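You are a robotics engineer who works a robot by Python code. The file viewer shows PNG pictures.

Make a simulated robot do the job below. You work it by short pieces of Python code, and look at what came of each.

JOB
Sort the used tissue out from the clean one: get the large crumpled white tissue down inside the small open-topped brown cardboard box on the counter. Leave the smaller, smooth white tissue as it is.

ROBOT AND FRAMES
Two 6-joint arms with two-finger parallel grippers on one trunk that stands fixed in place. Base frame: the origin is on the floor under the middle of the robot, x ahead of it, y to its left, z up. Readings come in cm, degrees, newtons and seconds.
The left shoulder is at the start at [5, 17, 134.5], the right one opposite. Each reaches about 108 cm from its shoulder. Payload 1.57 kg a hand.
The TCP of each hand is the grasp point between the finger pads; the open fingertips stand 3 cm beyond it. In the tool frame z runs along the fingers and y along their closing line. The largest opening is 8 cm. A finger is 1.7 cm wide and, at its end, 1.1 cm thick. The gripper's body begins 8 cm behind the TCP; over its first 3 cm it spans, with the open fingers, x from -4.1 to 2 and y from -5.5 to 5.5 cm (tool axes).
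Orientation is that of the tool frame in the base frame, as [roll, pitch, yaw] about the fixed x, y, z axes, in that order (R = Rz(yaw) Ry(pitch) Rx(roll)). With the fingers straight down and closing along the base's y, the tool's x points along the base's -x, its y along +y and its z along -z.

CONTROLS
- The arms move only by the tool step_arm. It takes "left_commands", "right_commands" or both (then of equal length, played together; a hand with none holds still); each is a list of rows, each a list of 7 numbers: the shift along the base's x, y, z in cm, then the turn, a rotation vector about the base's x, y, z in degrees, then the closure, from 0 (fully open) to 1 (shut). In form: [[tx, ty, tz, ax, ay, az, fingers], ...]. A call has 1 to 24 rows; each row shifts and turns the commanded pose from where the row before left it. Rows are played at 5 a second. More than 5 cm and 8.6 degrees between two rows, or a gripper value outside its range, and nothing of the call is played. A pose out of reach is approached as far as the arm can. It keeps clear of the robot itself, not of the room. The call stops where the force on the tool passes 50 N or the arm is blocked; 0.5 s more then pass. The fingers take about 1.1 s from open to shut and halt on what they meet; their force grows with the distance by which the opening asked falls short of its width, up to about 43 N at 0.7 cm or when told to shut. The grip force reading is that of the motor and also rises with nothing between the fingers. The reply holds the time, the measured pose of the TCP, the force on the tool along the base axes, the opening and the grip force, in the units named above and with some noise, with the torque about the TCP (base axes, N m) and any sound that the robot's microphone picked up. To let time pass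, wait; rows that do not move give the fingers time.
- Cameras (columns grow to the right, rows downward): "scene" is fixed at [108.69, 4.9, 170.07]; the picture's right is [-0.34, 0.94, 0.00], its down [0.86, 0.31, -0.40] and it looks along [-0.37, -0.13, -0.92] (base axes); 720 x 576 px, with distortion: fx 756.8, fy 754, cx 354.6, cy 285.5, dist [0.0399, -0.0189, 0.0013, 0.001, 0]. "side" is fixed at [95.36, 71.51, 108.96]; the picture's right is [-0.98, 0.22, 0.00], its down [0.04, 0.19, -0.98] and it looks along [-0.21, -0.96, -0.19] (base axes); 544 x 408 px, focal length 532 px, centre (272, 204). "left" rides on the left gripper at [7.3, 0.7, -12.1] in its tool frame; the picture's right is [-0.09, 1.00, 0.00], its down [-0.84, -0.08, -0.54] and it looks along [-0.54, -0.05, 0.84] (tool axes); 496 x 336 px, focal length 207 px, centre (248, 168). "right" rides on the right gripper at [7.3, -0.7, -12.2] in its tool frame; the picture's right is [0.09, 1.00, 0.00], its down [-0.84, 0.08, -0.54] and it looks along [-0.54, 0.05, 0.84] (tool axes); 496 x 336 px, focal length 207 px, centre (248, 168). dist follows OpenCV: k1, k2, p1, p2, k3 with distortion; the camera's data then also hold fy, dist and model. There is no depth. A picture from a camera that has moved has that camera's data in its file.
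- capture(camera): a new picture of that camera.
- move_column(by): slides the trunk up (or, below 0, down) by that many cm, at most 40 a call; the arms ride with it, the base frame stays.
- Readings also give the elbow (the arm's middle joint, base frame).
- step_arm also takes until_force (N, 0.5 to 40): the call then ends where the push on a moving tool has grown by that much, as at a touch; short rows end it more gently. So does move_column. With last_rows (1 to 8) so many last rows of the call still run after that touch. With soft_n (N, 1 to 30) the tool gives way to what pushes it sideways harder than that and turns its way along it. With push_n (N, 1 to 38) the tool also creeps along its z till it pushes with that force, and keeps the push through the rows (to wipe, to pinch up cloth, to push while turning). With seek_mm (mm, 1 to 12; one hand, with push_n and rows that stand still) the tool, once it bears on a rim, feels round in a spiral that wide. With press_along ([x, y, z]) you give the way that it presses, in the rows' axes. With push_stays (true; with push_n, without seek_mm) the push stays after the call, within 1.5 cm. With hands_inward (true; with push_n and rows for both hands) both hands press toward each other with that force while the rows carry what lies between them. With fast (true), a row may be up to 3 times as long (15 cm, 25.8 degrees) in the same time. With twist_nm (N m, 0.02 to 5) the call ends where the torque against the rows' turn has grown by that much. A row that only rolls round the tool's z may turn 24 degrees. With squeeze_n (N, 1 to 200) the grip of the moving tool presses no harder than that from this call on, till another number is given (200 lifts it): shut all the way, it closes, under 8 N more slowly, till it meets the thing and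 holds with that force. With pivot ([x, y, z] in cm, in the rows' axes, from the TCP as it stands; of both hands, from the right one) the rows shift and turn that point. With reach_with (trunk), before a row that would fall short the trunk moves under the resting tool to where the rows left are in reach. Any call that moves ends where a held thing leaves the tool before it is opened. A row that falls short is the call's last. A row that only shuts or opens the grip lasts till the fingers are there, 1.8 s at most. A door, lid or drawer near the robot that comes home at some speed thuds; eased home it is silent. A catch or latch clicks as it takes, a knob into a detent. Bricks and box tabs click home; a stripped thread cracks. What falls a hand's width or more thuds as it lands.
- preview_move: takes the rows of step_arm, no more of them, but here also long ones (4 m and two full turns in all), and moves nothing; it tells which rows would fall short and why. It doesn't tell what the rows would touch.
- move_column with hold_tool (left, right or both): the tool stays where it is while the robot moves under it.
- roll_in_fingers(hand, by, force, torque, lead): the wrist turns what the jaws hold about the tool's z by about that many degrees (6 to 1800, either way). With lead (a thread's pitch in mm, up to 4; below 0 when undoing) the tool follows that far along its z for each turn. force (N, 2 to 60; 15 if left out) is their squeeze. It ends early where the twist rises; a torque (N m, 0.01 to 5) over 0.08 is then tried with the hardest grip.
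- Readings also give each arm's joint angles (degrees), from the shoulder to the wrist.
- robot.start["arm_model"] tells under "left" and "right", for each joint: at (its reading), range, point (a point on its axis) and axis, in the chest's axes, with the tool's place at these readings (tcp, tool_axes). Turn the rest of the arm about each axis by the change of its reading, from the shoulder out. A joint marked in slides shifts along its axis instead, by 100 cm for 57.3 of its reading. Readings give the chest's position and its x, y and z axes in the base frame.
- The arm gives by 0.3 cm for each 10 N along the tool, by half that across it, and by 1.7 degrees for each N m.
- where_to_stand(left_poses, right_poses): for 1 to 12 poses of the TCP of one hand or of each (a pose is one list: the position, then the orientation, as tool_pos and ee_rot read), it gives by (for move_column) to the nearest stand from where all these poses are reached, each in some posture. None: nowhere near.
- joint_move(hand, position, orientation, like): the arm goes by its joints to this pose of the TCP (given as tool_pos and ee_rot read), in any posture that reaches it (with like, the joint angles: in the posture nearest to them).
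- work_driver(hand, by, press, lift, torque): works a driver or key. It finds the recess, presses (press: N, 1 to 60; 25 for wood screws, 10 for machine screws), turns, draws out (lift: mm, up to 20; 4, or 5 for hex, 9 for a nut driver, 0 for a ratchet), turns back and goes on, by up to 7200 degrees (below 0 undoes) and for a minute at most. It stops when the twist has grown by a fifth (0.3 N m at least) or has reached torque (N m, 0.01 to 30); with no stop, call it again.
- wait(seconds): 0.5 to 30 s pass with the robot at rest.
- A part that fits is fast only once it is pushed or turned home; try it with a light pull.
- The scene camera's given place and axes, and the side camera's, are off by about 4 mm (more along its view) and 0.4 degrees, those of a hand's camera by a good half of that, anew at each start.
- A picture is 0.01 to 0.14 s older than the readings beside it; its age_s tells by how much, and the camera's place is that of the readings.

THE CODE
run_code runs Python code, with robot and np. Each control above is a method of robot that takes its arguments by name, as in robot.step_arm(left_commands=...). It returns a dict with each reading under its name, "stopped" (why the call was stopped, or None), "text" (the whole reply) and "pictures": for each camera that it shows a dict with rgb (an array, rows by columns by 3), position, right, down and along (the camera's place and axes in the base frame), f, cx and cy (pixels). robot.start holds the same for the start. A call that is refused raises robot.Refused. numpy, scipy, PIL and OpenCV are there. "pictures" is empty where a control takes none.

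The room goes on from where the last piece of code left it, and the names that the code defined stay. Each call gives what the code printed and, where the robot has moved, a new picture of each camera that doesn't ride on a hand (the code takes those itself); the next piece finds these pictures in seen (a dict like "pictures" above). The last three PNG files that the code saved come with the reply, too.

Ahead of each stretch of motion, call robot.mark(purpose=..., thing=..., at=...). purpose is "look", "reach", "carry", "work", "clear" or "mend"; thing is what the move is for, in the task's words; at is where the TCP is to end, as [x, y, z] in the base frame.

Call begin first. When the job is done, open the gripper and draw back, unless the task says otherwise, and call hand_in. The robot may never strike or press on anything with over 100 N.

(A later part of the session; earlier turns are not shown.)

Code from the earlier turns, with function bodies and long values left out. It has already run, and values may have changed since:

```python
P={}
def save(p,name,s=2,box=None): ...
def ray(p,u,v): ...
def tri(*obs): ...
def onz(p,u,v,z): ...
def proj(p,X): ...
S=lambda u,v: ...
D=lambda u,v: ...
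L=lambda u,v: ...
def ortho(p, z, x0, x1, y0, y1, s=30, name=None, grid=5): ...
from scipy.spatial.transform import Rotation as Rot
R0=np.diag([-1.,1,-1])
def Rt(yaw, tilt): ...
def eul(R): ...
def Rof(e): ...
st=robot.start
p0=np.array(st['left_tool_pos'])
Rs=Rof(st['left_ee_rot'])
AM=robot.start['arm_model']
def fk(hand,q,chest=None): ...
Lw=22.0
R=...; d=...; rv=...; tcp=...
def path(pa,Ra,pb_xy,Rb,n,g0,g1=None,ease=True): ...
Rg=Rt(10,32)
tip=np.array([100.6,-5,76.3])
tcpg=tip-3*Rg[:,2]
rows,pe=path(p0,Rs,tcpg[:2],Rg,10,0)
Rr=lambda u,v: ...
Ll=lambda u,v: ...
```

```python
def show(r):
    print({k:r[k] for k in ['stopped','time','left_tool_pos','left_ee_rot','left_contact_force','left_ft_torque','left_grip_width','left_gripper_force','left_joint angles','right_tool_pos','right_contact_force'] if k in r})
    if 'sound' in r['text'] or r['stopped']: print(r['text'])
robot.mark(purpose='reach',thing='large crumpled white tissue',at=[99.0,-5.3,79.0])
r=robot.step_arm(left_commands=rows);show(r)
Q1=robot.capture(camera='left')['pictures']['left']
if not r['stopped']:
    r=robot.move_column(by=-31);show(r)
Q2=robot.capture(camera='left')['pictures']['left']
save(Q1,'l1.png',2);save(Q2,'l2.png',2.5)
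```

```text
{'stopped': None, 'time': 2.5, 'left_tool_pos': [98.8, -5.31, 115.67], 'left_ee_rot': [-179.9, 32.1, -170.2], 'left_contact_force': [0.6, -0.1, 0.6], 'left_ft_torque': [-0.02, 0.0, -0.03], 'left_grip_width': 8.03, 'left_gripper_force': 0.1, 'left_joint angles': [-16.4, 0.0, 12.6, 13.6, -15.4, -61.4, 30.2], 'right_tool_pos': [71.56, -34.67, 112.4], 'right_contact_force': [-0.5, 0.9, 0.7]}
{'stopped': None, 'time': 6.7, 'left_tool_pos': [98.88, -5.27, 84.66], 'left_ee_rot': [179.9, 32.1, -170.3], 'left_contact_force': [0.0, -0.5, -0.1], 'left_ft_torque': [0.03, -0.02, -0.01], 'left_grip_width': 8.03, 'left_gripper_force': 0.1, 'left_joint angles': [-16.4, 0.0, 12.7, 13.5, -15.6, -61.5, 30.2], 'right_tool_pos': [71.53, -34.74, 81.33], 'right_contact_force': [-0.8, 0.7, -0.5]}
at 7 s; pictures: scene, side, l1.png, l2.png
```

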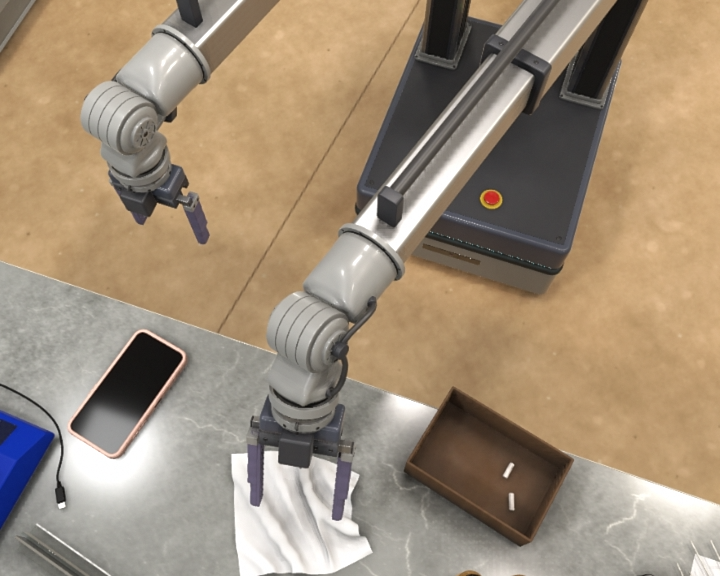

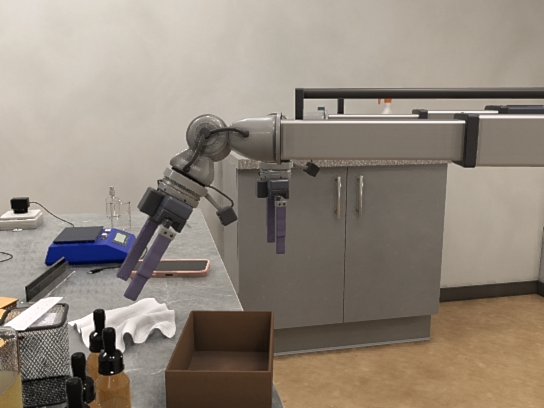

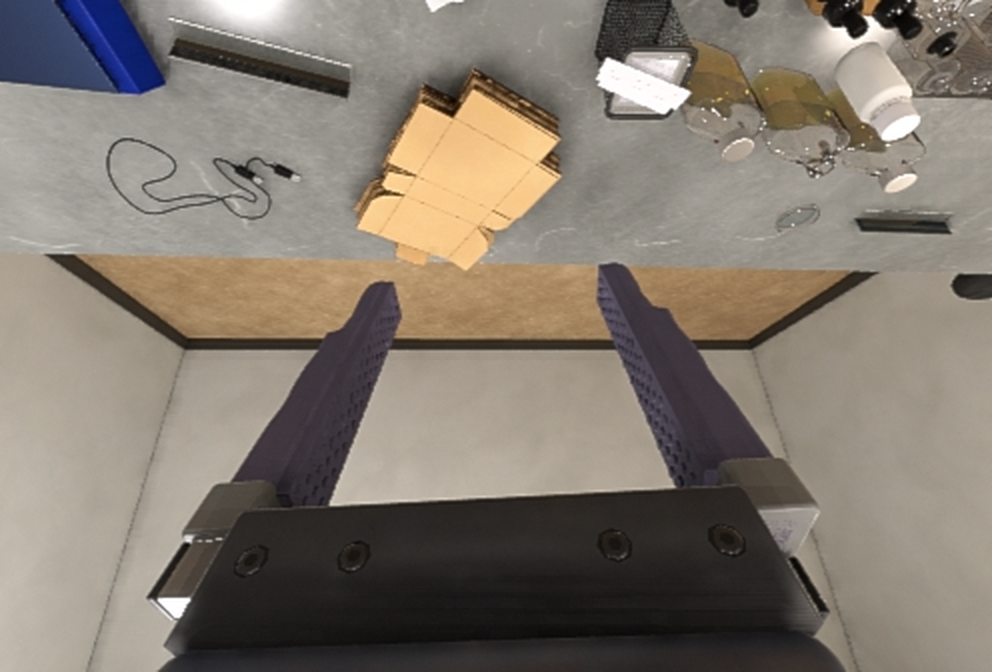

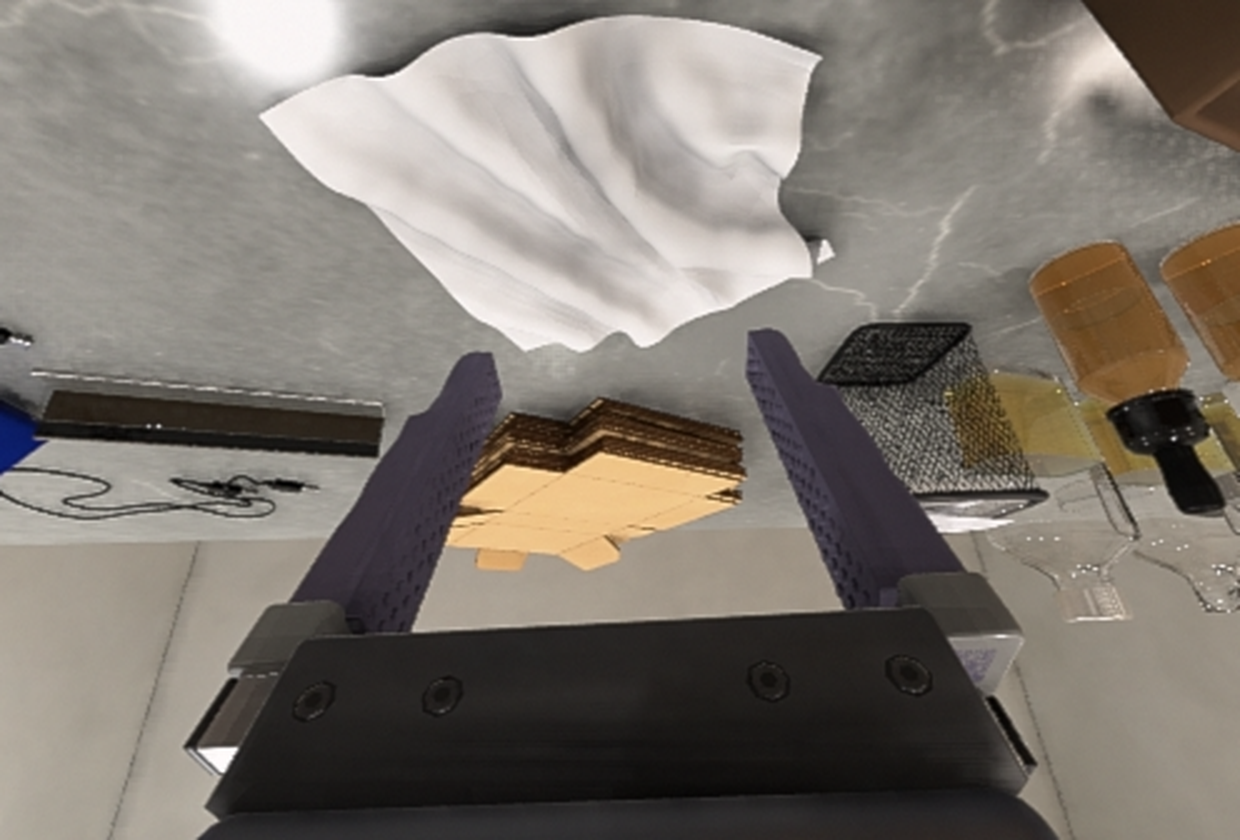

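```python
M=lambda u,v:(Q2,u/2.5,v/2.5)
print(tri(M(260,116),S(110,295),L(66,389)))
print(tri(M(822,58),S(558,367),D(688,432)))
print(tri(M(835,258),S(605,636),L(453,438)))
print(tri(M(812,277),S(556,578)),tri(M(812,277),S(552,545)))
ortho(Q2,76.5,88,116,-22,12,30,'o1.png');
```

```text
(array([ 96.79, -15.43,  76.54]), [0.04, 0.08, 0.11])
(array([94.08,  0.25, 76.35]), [0.3, 0.21, 0.19])
(array([101.73,   4.44,  76.5 ]), [0.23, 0.2, 0.05])
(array([100.7 ,   2.42,  78.54]), [0.12, 0.12]) (array([99.86,  1.94, 79.25]), [0.16, 0.16])
at 7 s; pictures: o1.png
```

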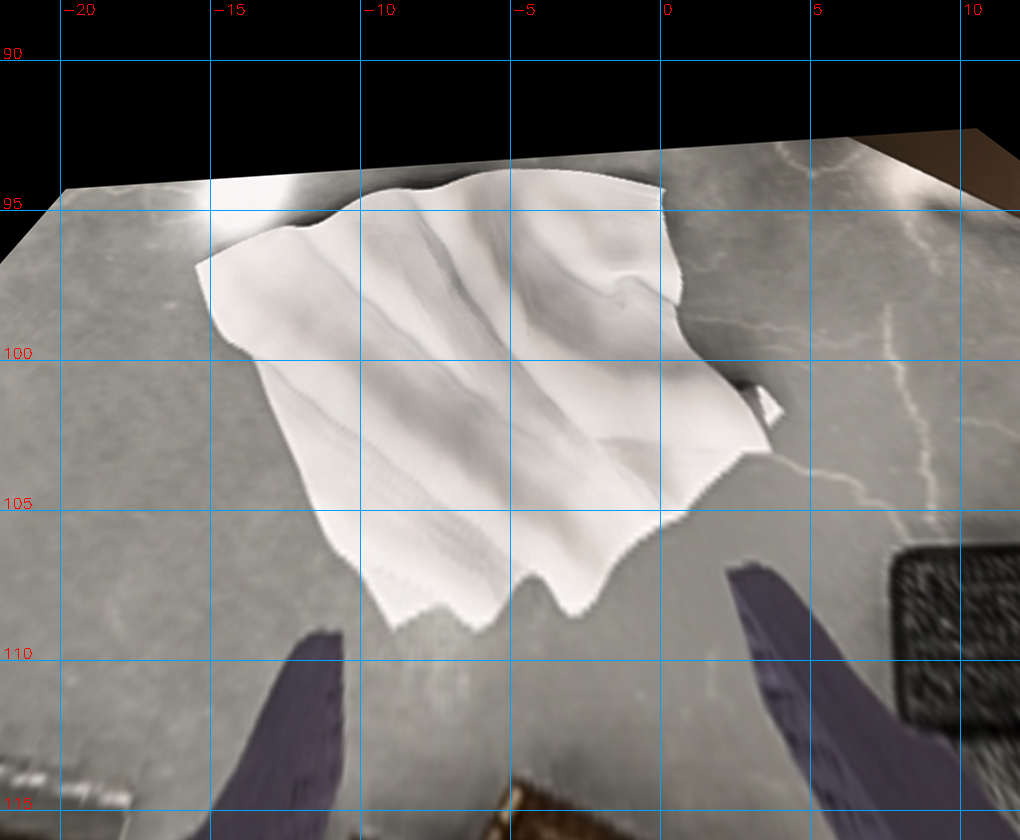

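```python
robot.mark(purpose='reach',thing='large crumpled white tissue',at=[98.9,-5.3,79.3])
r=robot.move_column(by=-5.7,until_force=3);show(r)
Q3=robot.capture(camera='left')['pictures']['left'];save(Q3,'l2.png',2.5)
save(robot.capture(camera='side')['pictures']['side'],'side.png',4,(0,200,320,408))
```

```text
{'stopped': 'the force on the tool changed by as much as was asked; the commanded pose is now the measured one', 'time': 11.1, 'left_tool_pos': [98.8, -5.3, 79.04], 'left_ee_rot': [180.0, 32.3, -170.2], 'left_contact_force': [1.6, -0.8, 2.7], 'left_ft_torque': [-0.04, -0.08, -0.02], 'left_grip_width': 8.03, 'left_gripper_force': 0.1, 'left_joint angles': [-16.5, 0.0, 12.7, 13.5, -15.6, -61.3, 30.3], 'right_tool_pos': [71.44, -34.64, 75.59], 'right_contact_force': [0.3, -0.2, 0.1]}
time: 11.1
left_tool_pos: [98.8, -5.3, 79.04]
left_ee_rot: [180.0, 32.3, -170.2]
left_contact_force: [1.6, -0.8, 2.7]
left_ft_torque: [-0.04, -0.08, -0.02]
left_grip_width: 8.03
left_gripper_force: 0.1
left_joint angles: [-16.5, 0.0, 12.7, 13.5, -15.6, -61.3, 30.3]
left_elbow: [77.56, -4.31, 97.89]
right_tool_pos: [71.44, -34.64, 75.59]
right_ee_rot: [-180.0, 0.0, -180.0]
right_contact_force: [0.3, -0.2, 0.1]
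right_ft_torque: [0.0, -0.02, 0.01]
right_grip_width: 8.02
right_gripper_force: 0.0
right_joint angles: [14.8, 0.0, 7.4, 9.1, 0.0, -90.0, -14.8]
right_elbow: [61.9, -32.21, 97.91]
trunk travel left (down, up): [-48.3, 48.7]
chest position: [0.15, -0.06, 97.76]
chest axes: [[1.0, 0.0, -0.0008], [0.0, 1.0, 0.0006], [0.0008, -0.0006, 1.0]]
stopped: the force on the tool changed by as much as was asked; the commanded pose is now the measured one
at 11 s; pictures: scene, side, l2.png, side.png
```

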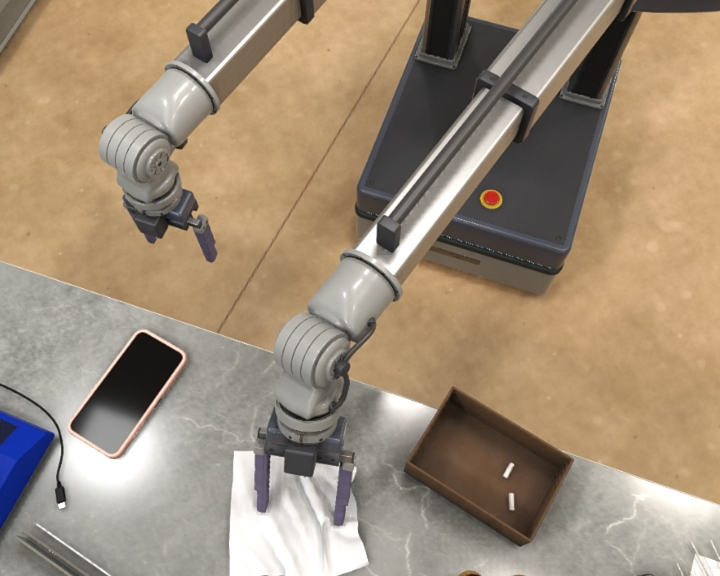

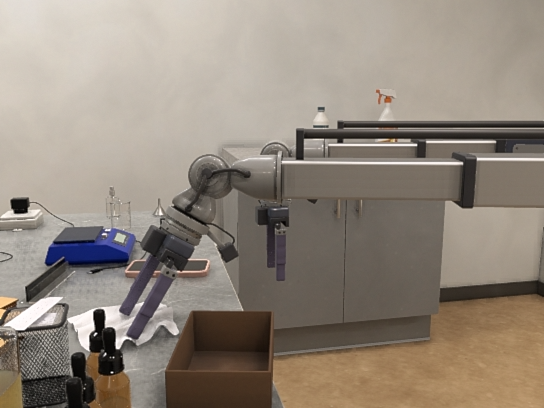

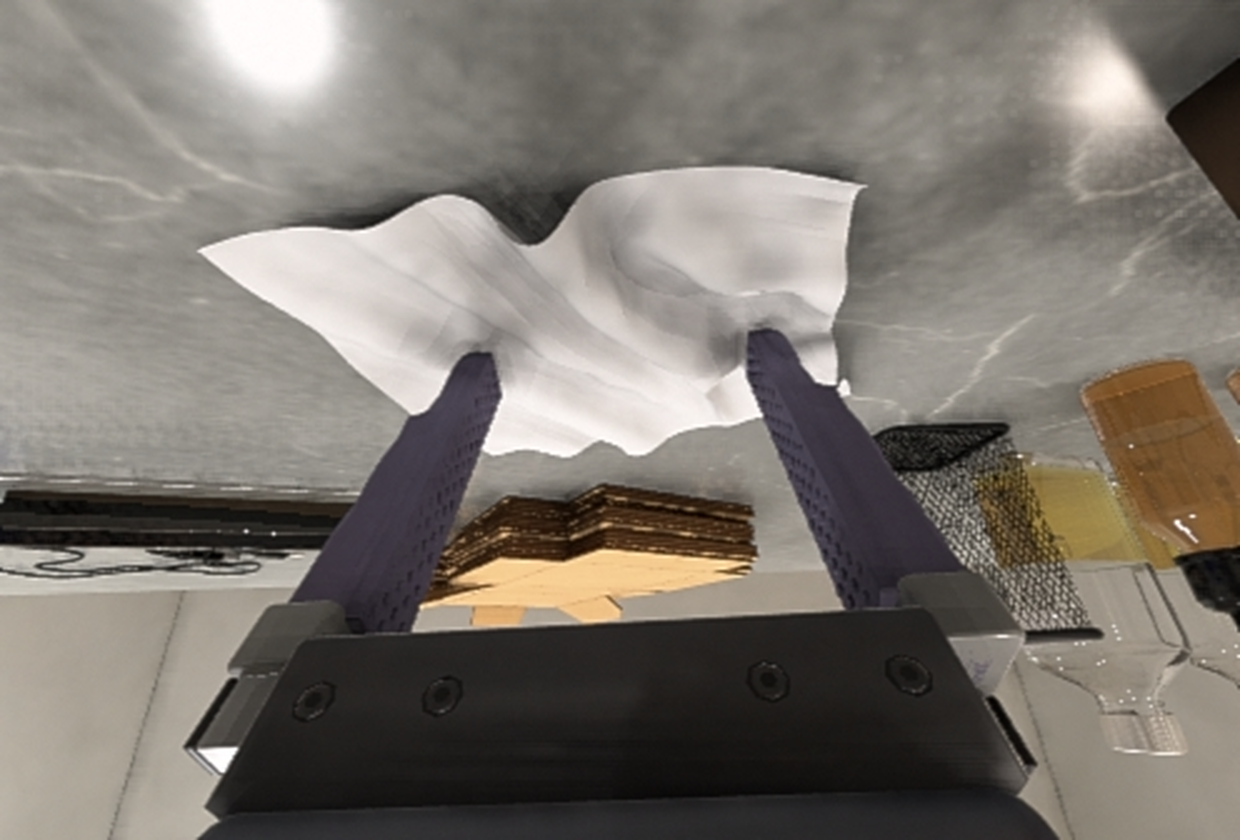

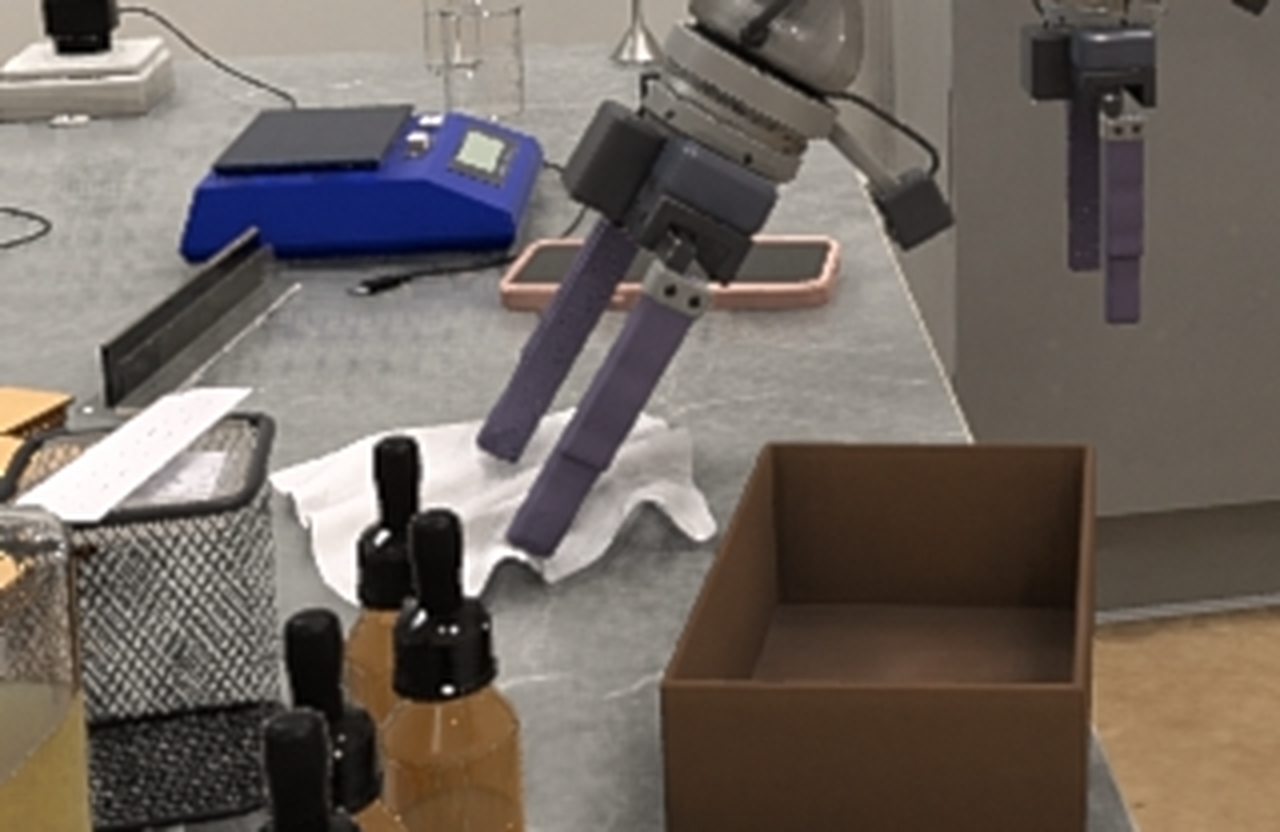

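```python
robot.mark(purpose='reach',thing='large crumpled white tissue',at=[98.8,-5.3,79.0])
r=robot.step_arm(left_commands=[[0,0,0,0,0,0,1]]);show(r)
def look():
    global Q,SD,SC
    Q=robot.capture(camera='left')['pictures']['left'];save(Q,'l2.png',2.5)
    SD=robot.capture(camera='side')['pictures']['side'];save(SD,'side.png',4,(0,180,320,408))
    SC=robot.capture(camera='scene')['pictures']['scene'];save(SC,'scene.png',3.5,(200,330,600,576))
look()
```

```text
{'stopped': None, 'time': 16.2, 'left_tool_pos': [98.85, -5.3, 79.04], 'left_ee_rot': [179.8, 32.4, -170.3], 'left_contact_force': [-0.8, -0.2, 0.1], 'left_ft_torque': [-0.01, -0.01, -0.03], 'left_grip_width': 0.3, 'left_gripper_force': 6.8, 'left_joint angles': [-16.5, 0.0, 12.7, 13.5, -15.8, -61.3, 30.3], 'right_tool_pos': [71.45, -34.64, 75.58], 'right_contact_force': [-0.6, -0.1, -0.5]}
at 16 s; pictures: scene, side, l2.png, side.png, scene.png
```

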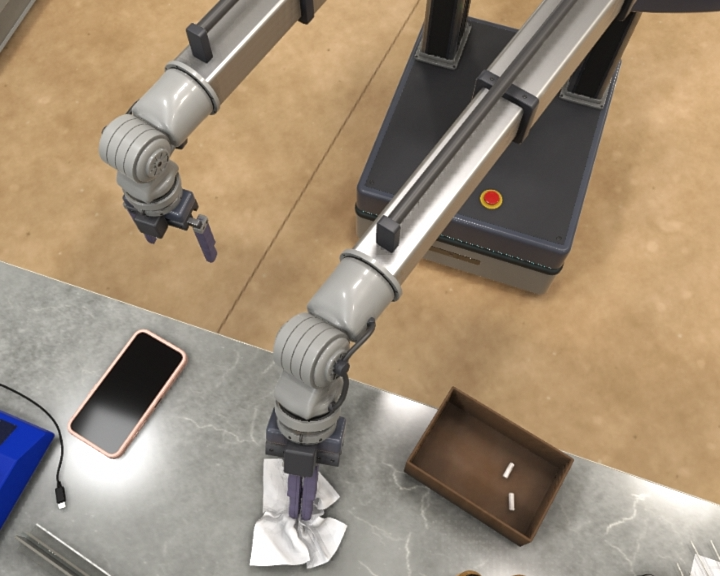

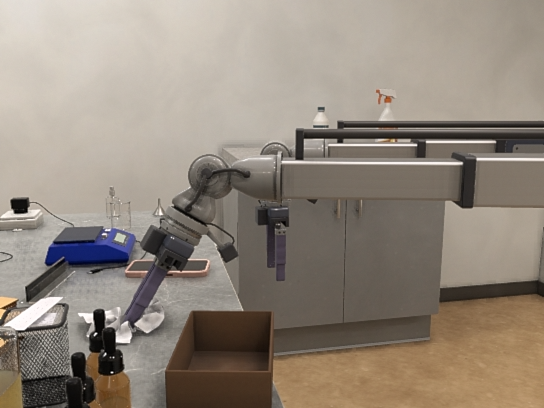

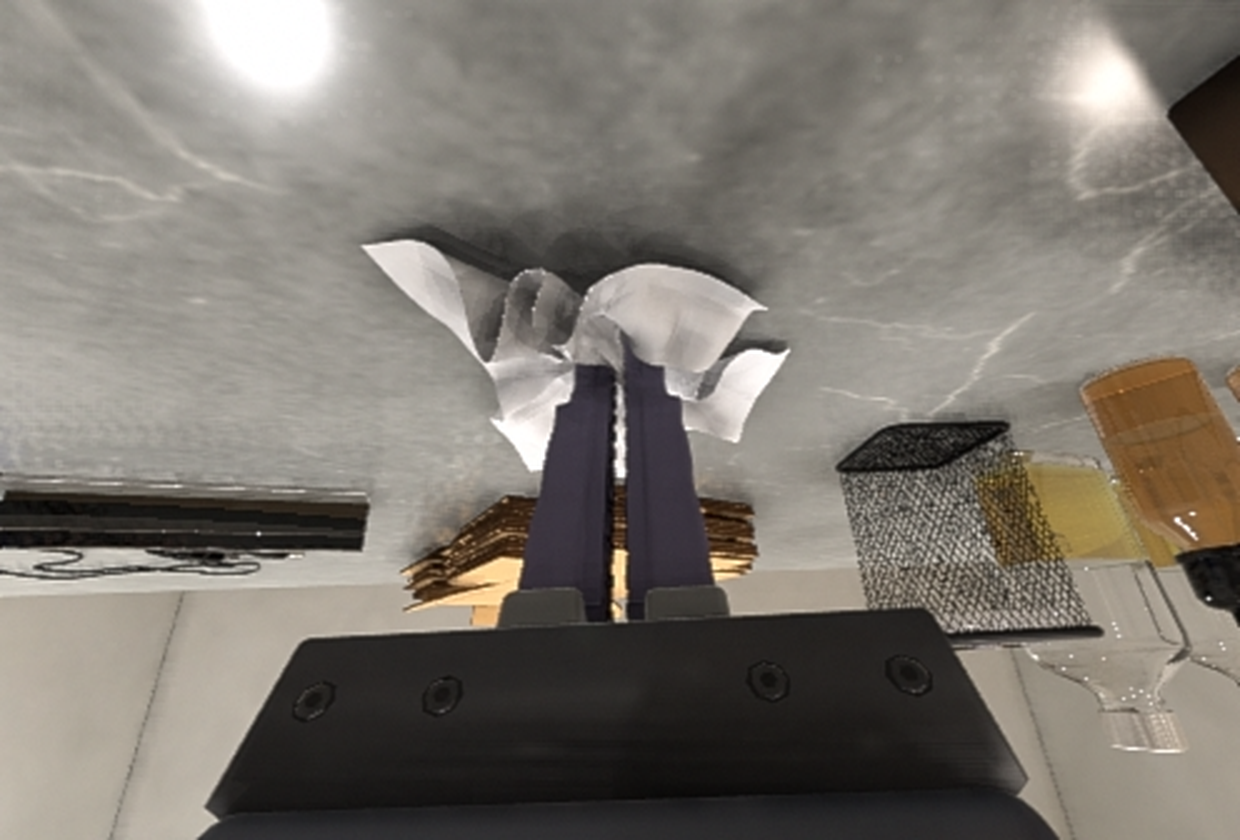

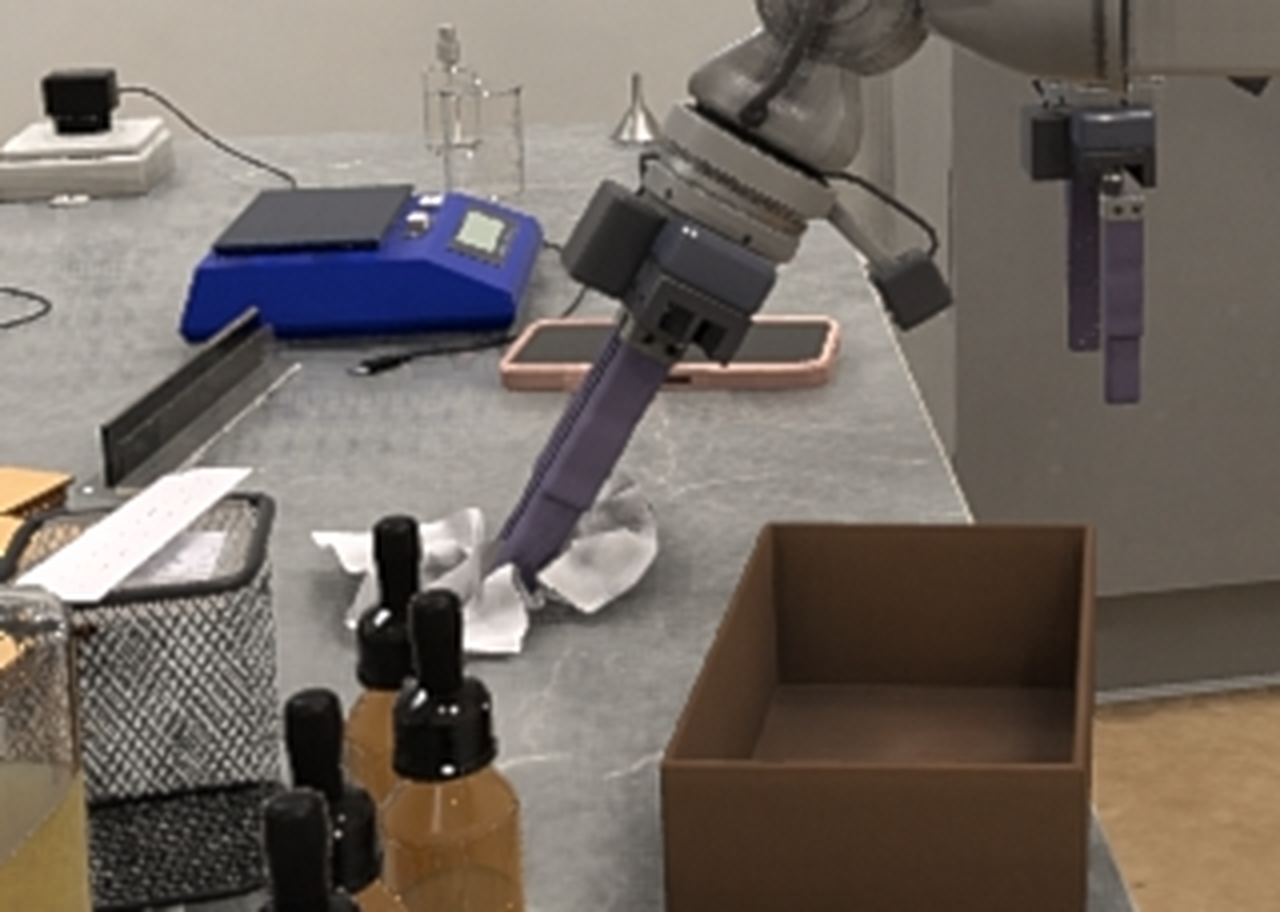

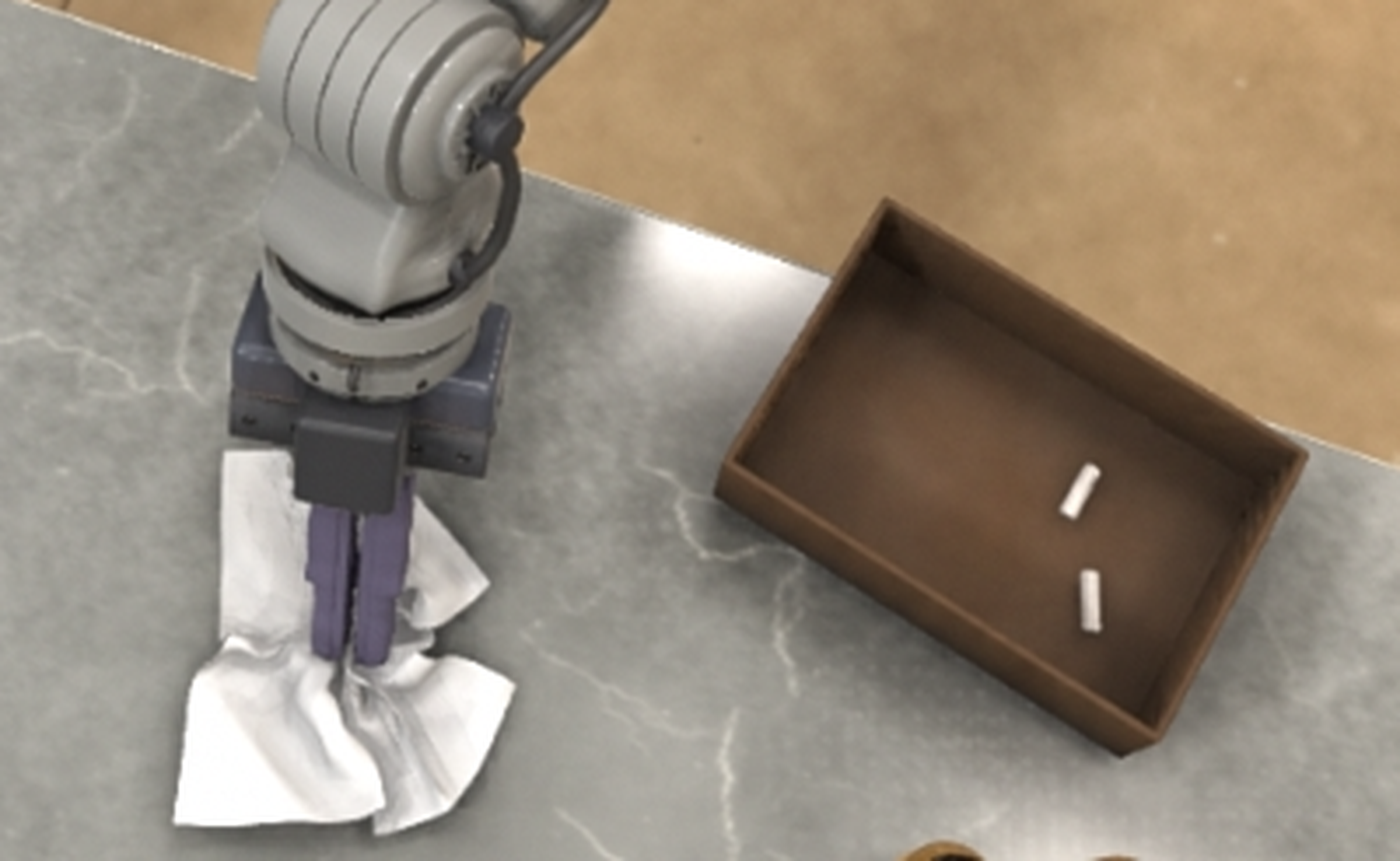

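```python
robot.mark(purpose='carry',thing='large crumpled white tissue',at=[98.8,-5.3,92.5])
r=robot.move_column(by=13.5);show(r)
look()
```

```text
{'stopped': None, 'time': 18.3, 'left_tool_pos': [99.02, -5.27, 92.5], 'left_ee_rot': [179.9, 32.2, -170.4], 'left_contact_force': [-0.5, 1.0, 0.5], 'left_ft_torque': [-0.01, 0.02, -0.01], 'left_grip_width': 0.3, 'left_gripper_force': 7.4, 'left_joint angles': [-16.4, 0.0, 12.7, 13.5, -15.7, -61.5, 30.2], 'right_tool_pos': [71.47, -34.67, 89.16], 'right_contact_force': [0.6, 0.5, -0.7]}
at 18 s; pictures: scene, side, l2.png, side.png, scene.png
```

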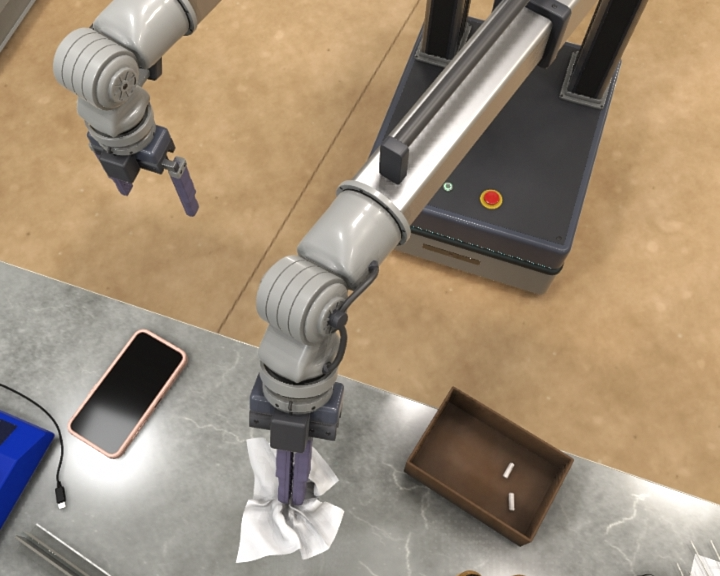

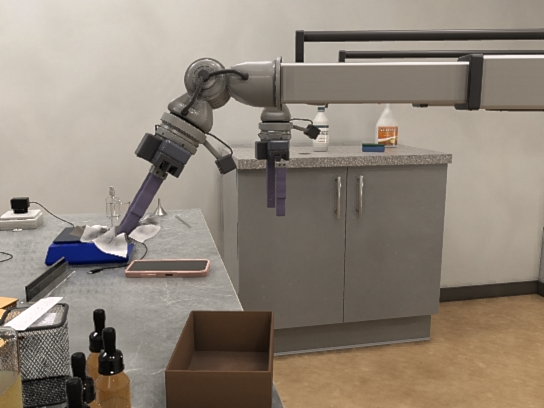

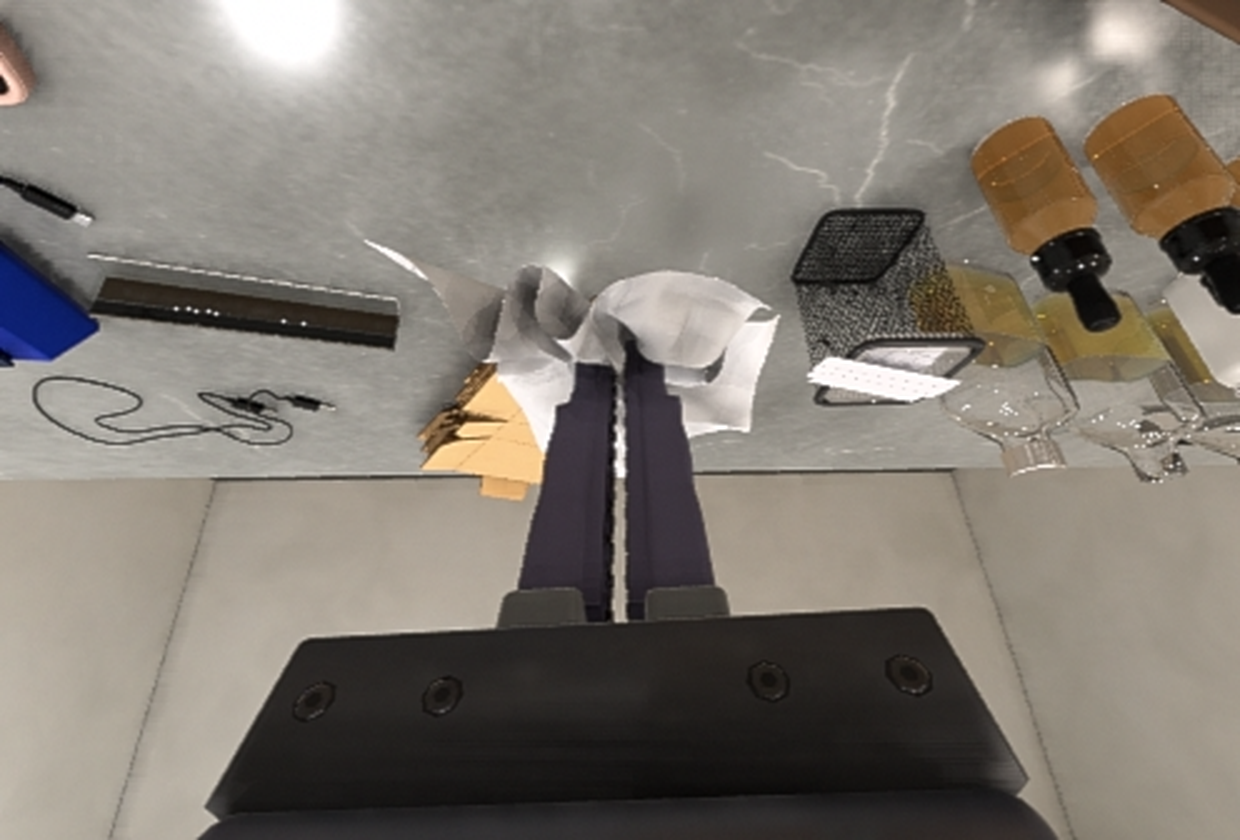

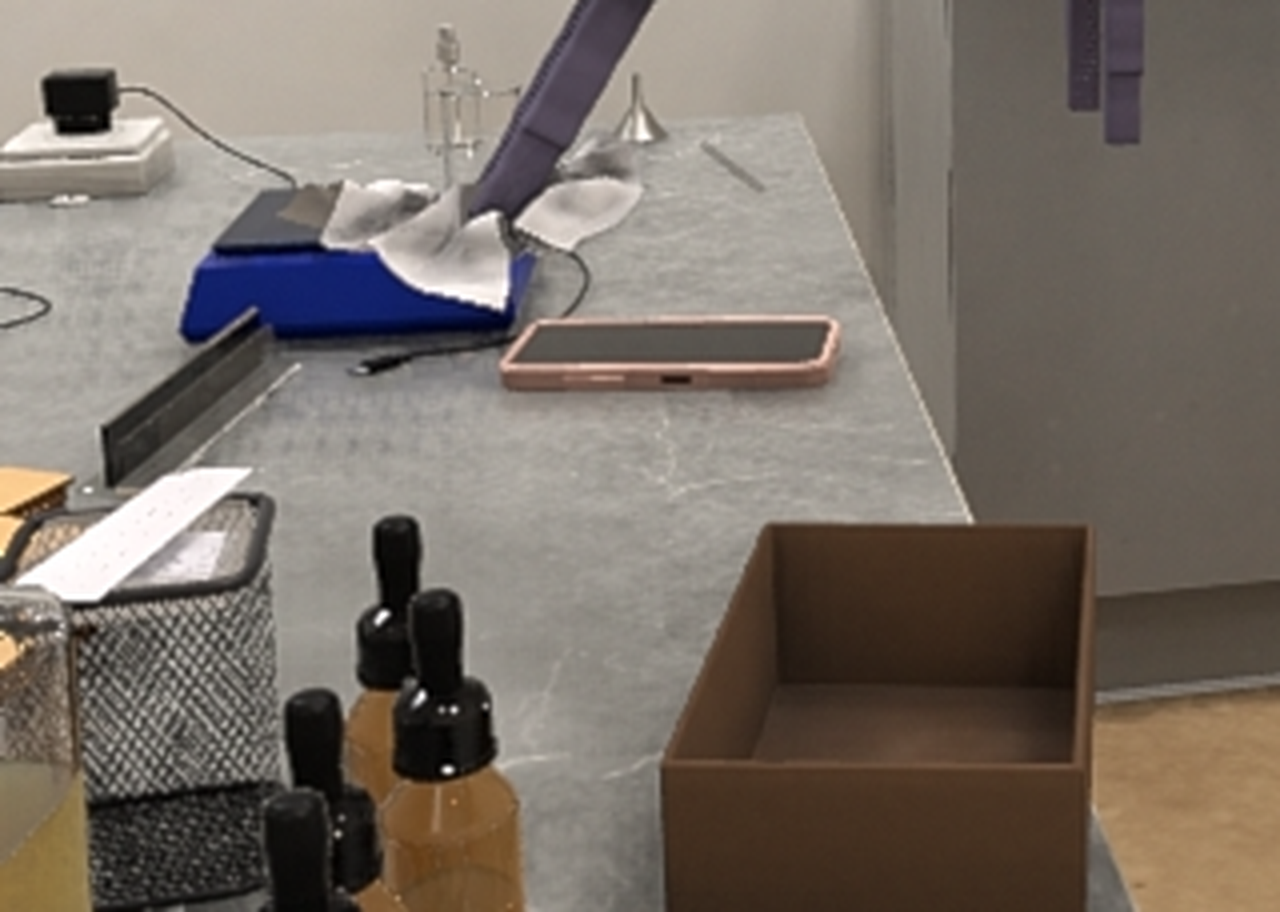

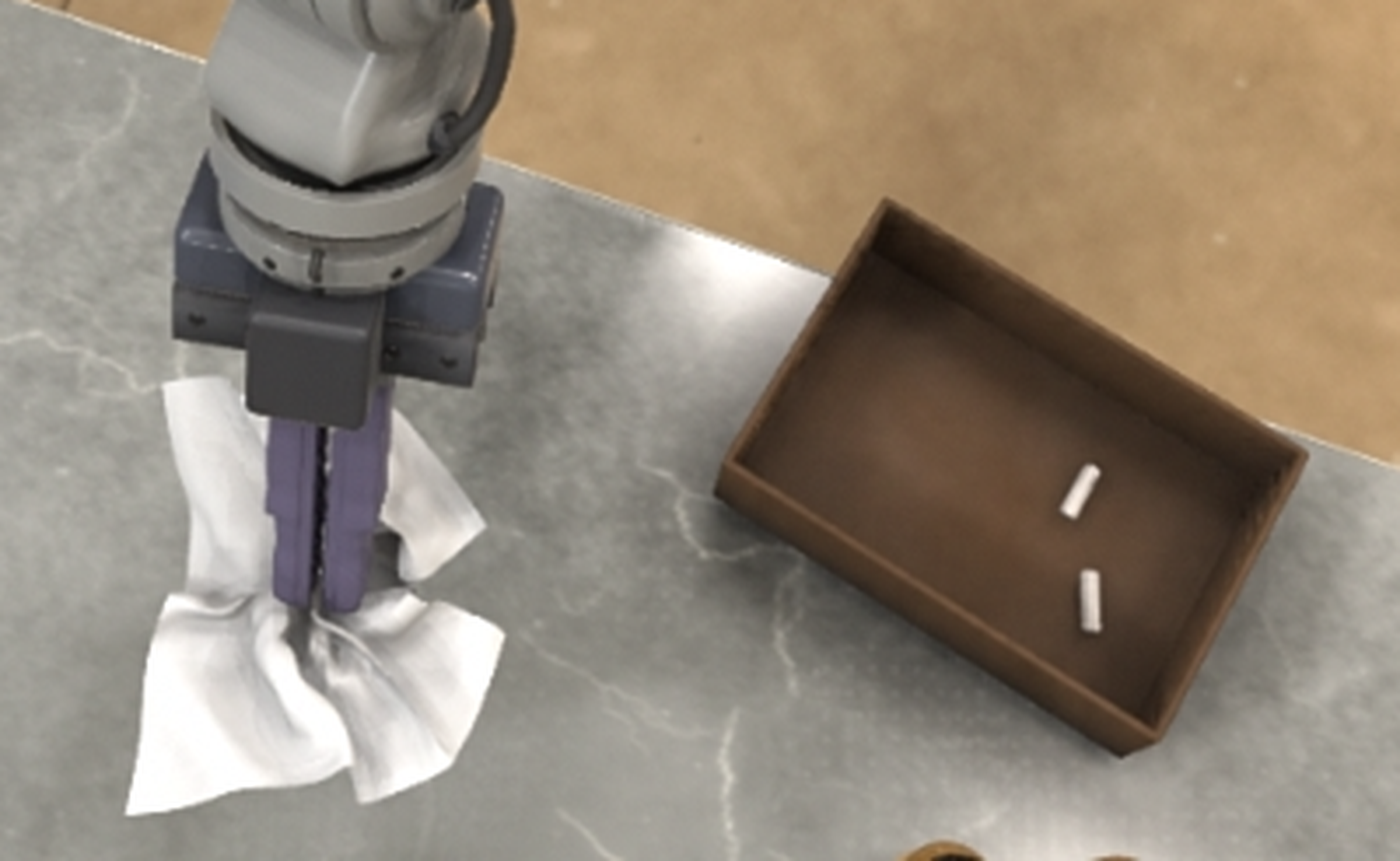

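```python
S2=lambda u,v:(SC,200+u/3.5,330+v/3.5);D2=lambda u,v:(SD,u/4,180+v/4);M2=lambda u,v:(Q,u/2.5,v/2.5)
print('A',tri(S2(163,384),M2(364,240)))
print('B',tri(S2(486,526),M2(773,310),D2(572,250)))
print('C',tri(S2(505,634),M2(779,317),D2(507,311)))
print('D',tri(S2(127,814),D2(277,215)))
print('E',tri(S2(360,802),D2(372,242)))
print('F',tri(S2(168,596),M2(490,358)))
ortho(SC,89.7,88,112,-16,8,35,'o1.png',grid=2);
```

```text
A (array([ 96.5 , -11.69,  89.22]), [0.03, 0.03])
B (array([97.42, -0.93, 90.13]), [0.13, 0.26, 0.22])
C (array([99.78,  0.51, 88.54]), [0.06, 0.33, 0.32])
D (array([108.  ,  -7.76,  90.01]), [0.14, 0.14])
E (array([104.81,  -1.74,  90.29]), [0.85, 0.85])
F (array([102.19,  -9.27,  89.04]), [0.11, 0.11])
at 18 s; pictures: o1.png
```

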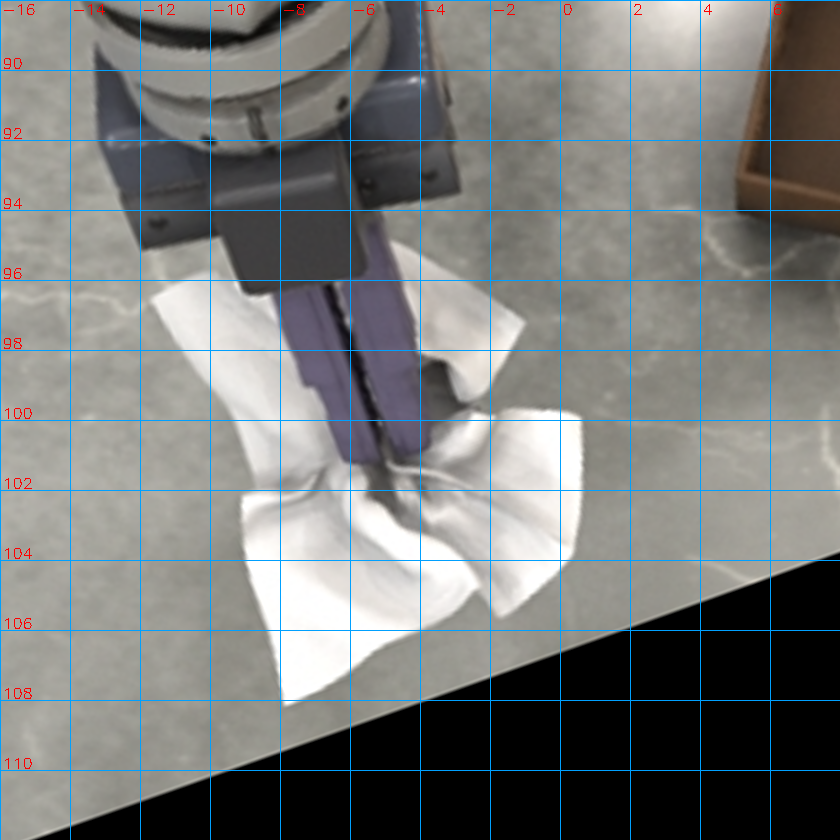

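```python
pc=np.array(r['left_tool_pos']);Rc=Rof(r['left_ee_rot'])
Rb=Rot.from_euler('z',56.5,degrees=True).as_matrix()@Rc
bc=np.array([88.2,13.9])
tcpb=bc-3*Rb[:2,2]
rows,pe=path(pc,Rc,tcpb,Rb,11,1)
pv=robot.preview_move(left_commands=rows)['text'];print(pv,pe)
if 'every row' in pv:
    robot.mark(purpose='carry',thing='large crumpled white tissue',at=[float(pe[0]),float(pe[1]),81.0])
    r=robot.step_arm(left_commands=rows);show(r)
    look()
```

```text
every row is in reach [87.55711699 12.43632818 92.5       ]
{'stopped': None, 'time': 21.1, 'left_tool_pos': [87.47, 12.51, 92.56], 'left_ee_rot': [180.0, 32.3, -113.9], 'left_contact_force': [-0.4, -0.2, -0.3], 'left_ft_torque': [-0.01, -0.04, -0.03], 'left_grip_width': 0.3, 'left_gripper_force': 7.7, 'left_joint angles': [-11.1, 0.0, 10.8, 11.6, -31.7, -83.3, 79.2], 'right_tool_pos': [71.46, -34.66, 89.18], 'right_contact_force': [0.3, -1.0, 0.3]}
at 21 s; pictures: scene, side, l2.png, side.png, scene.png
```

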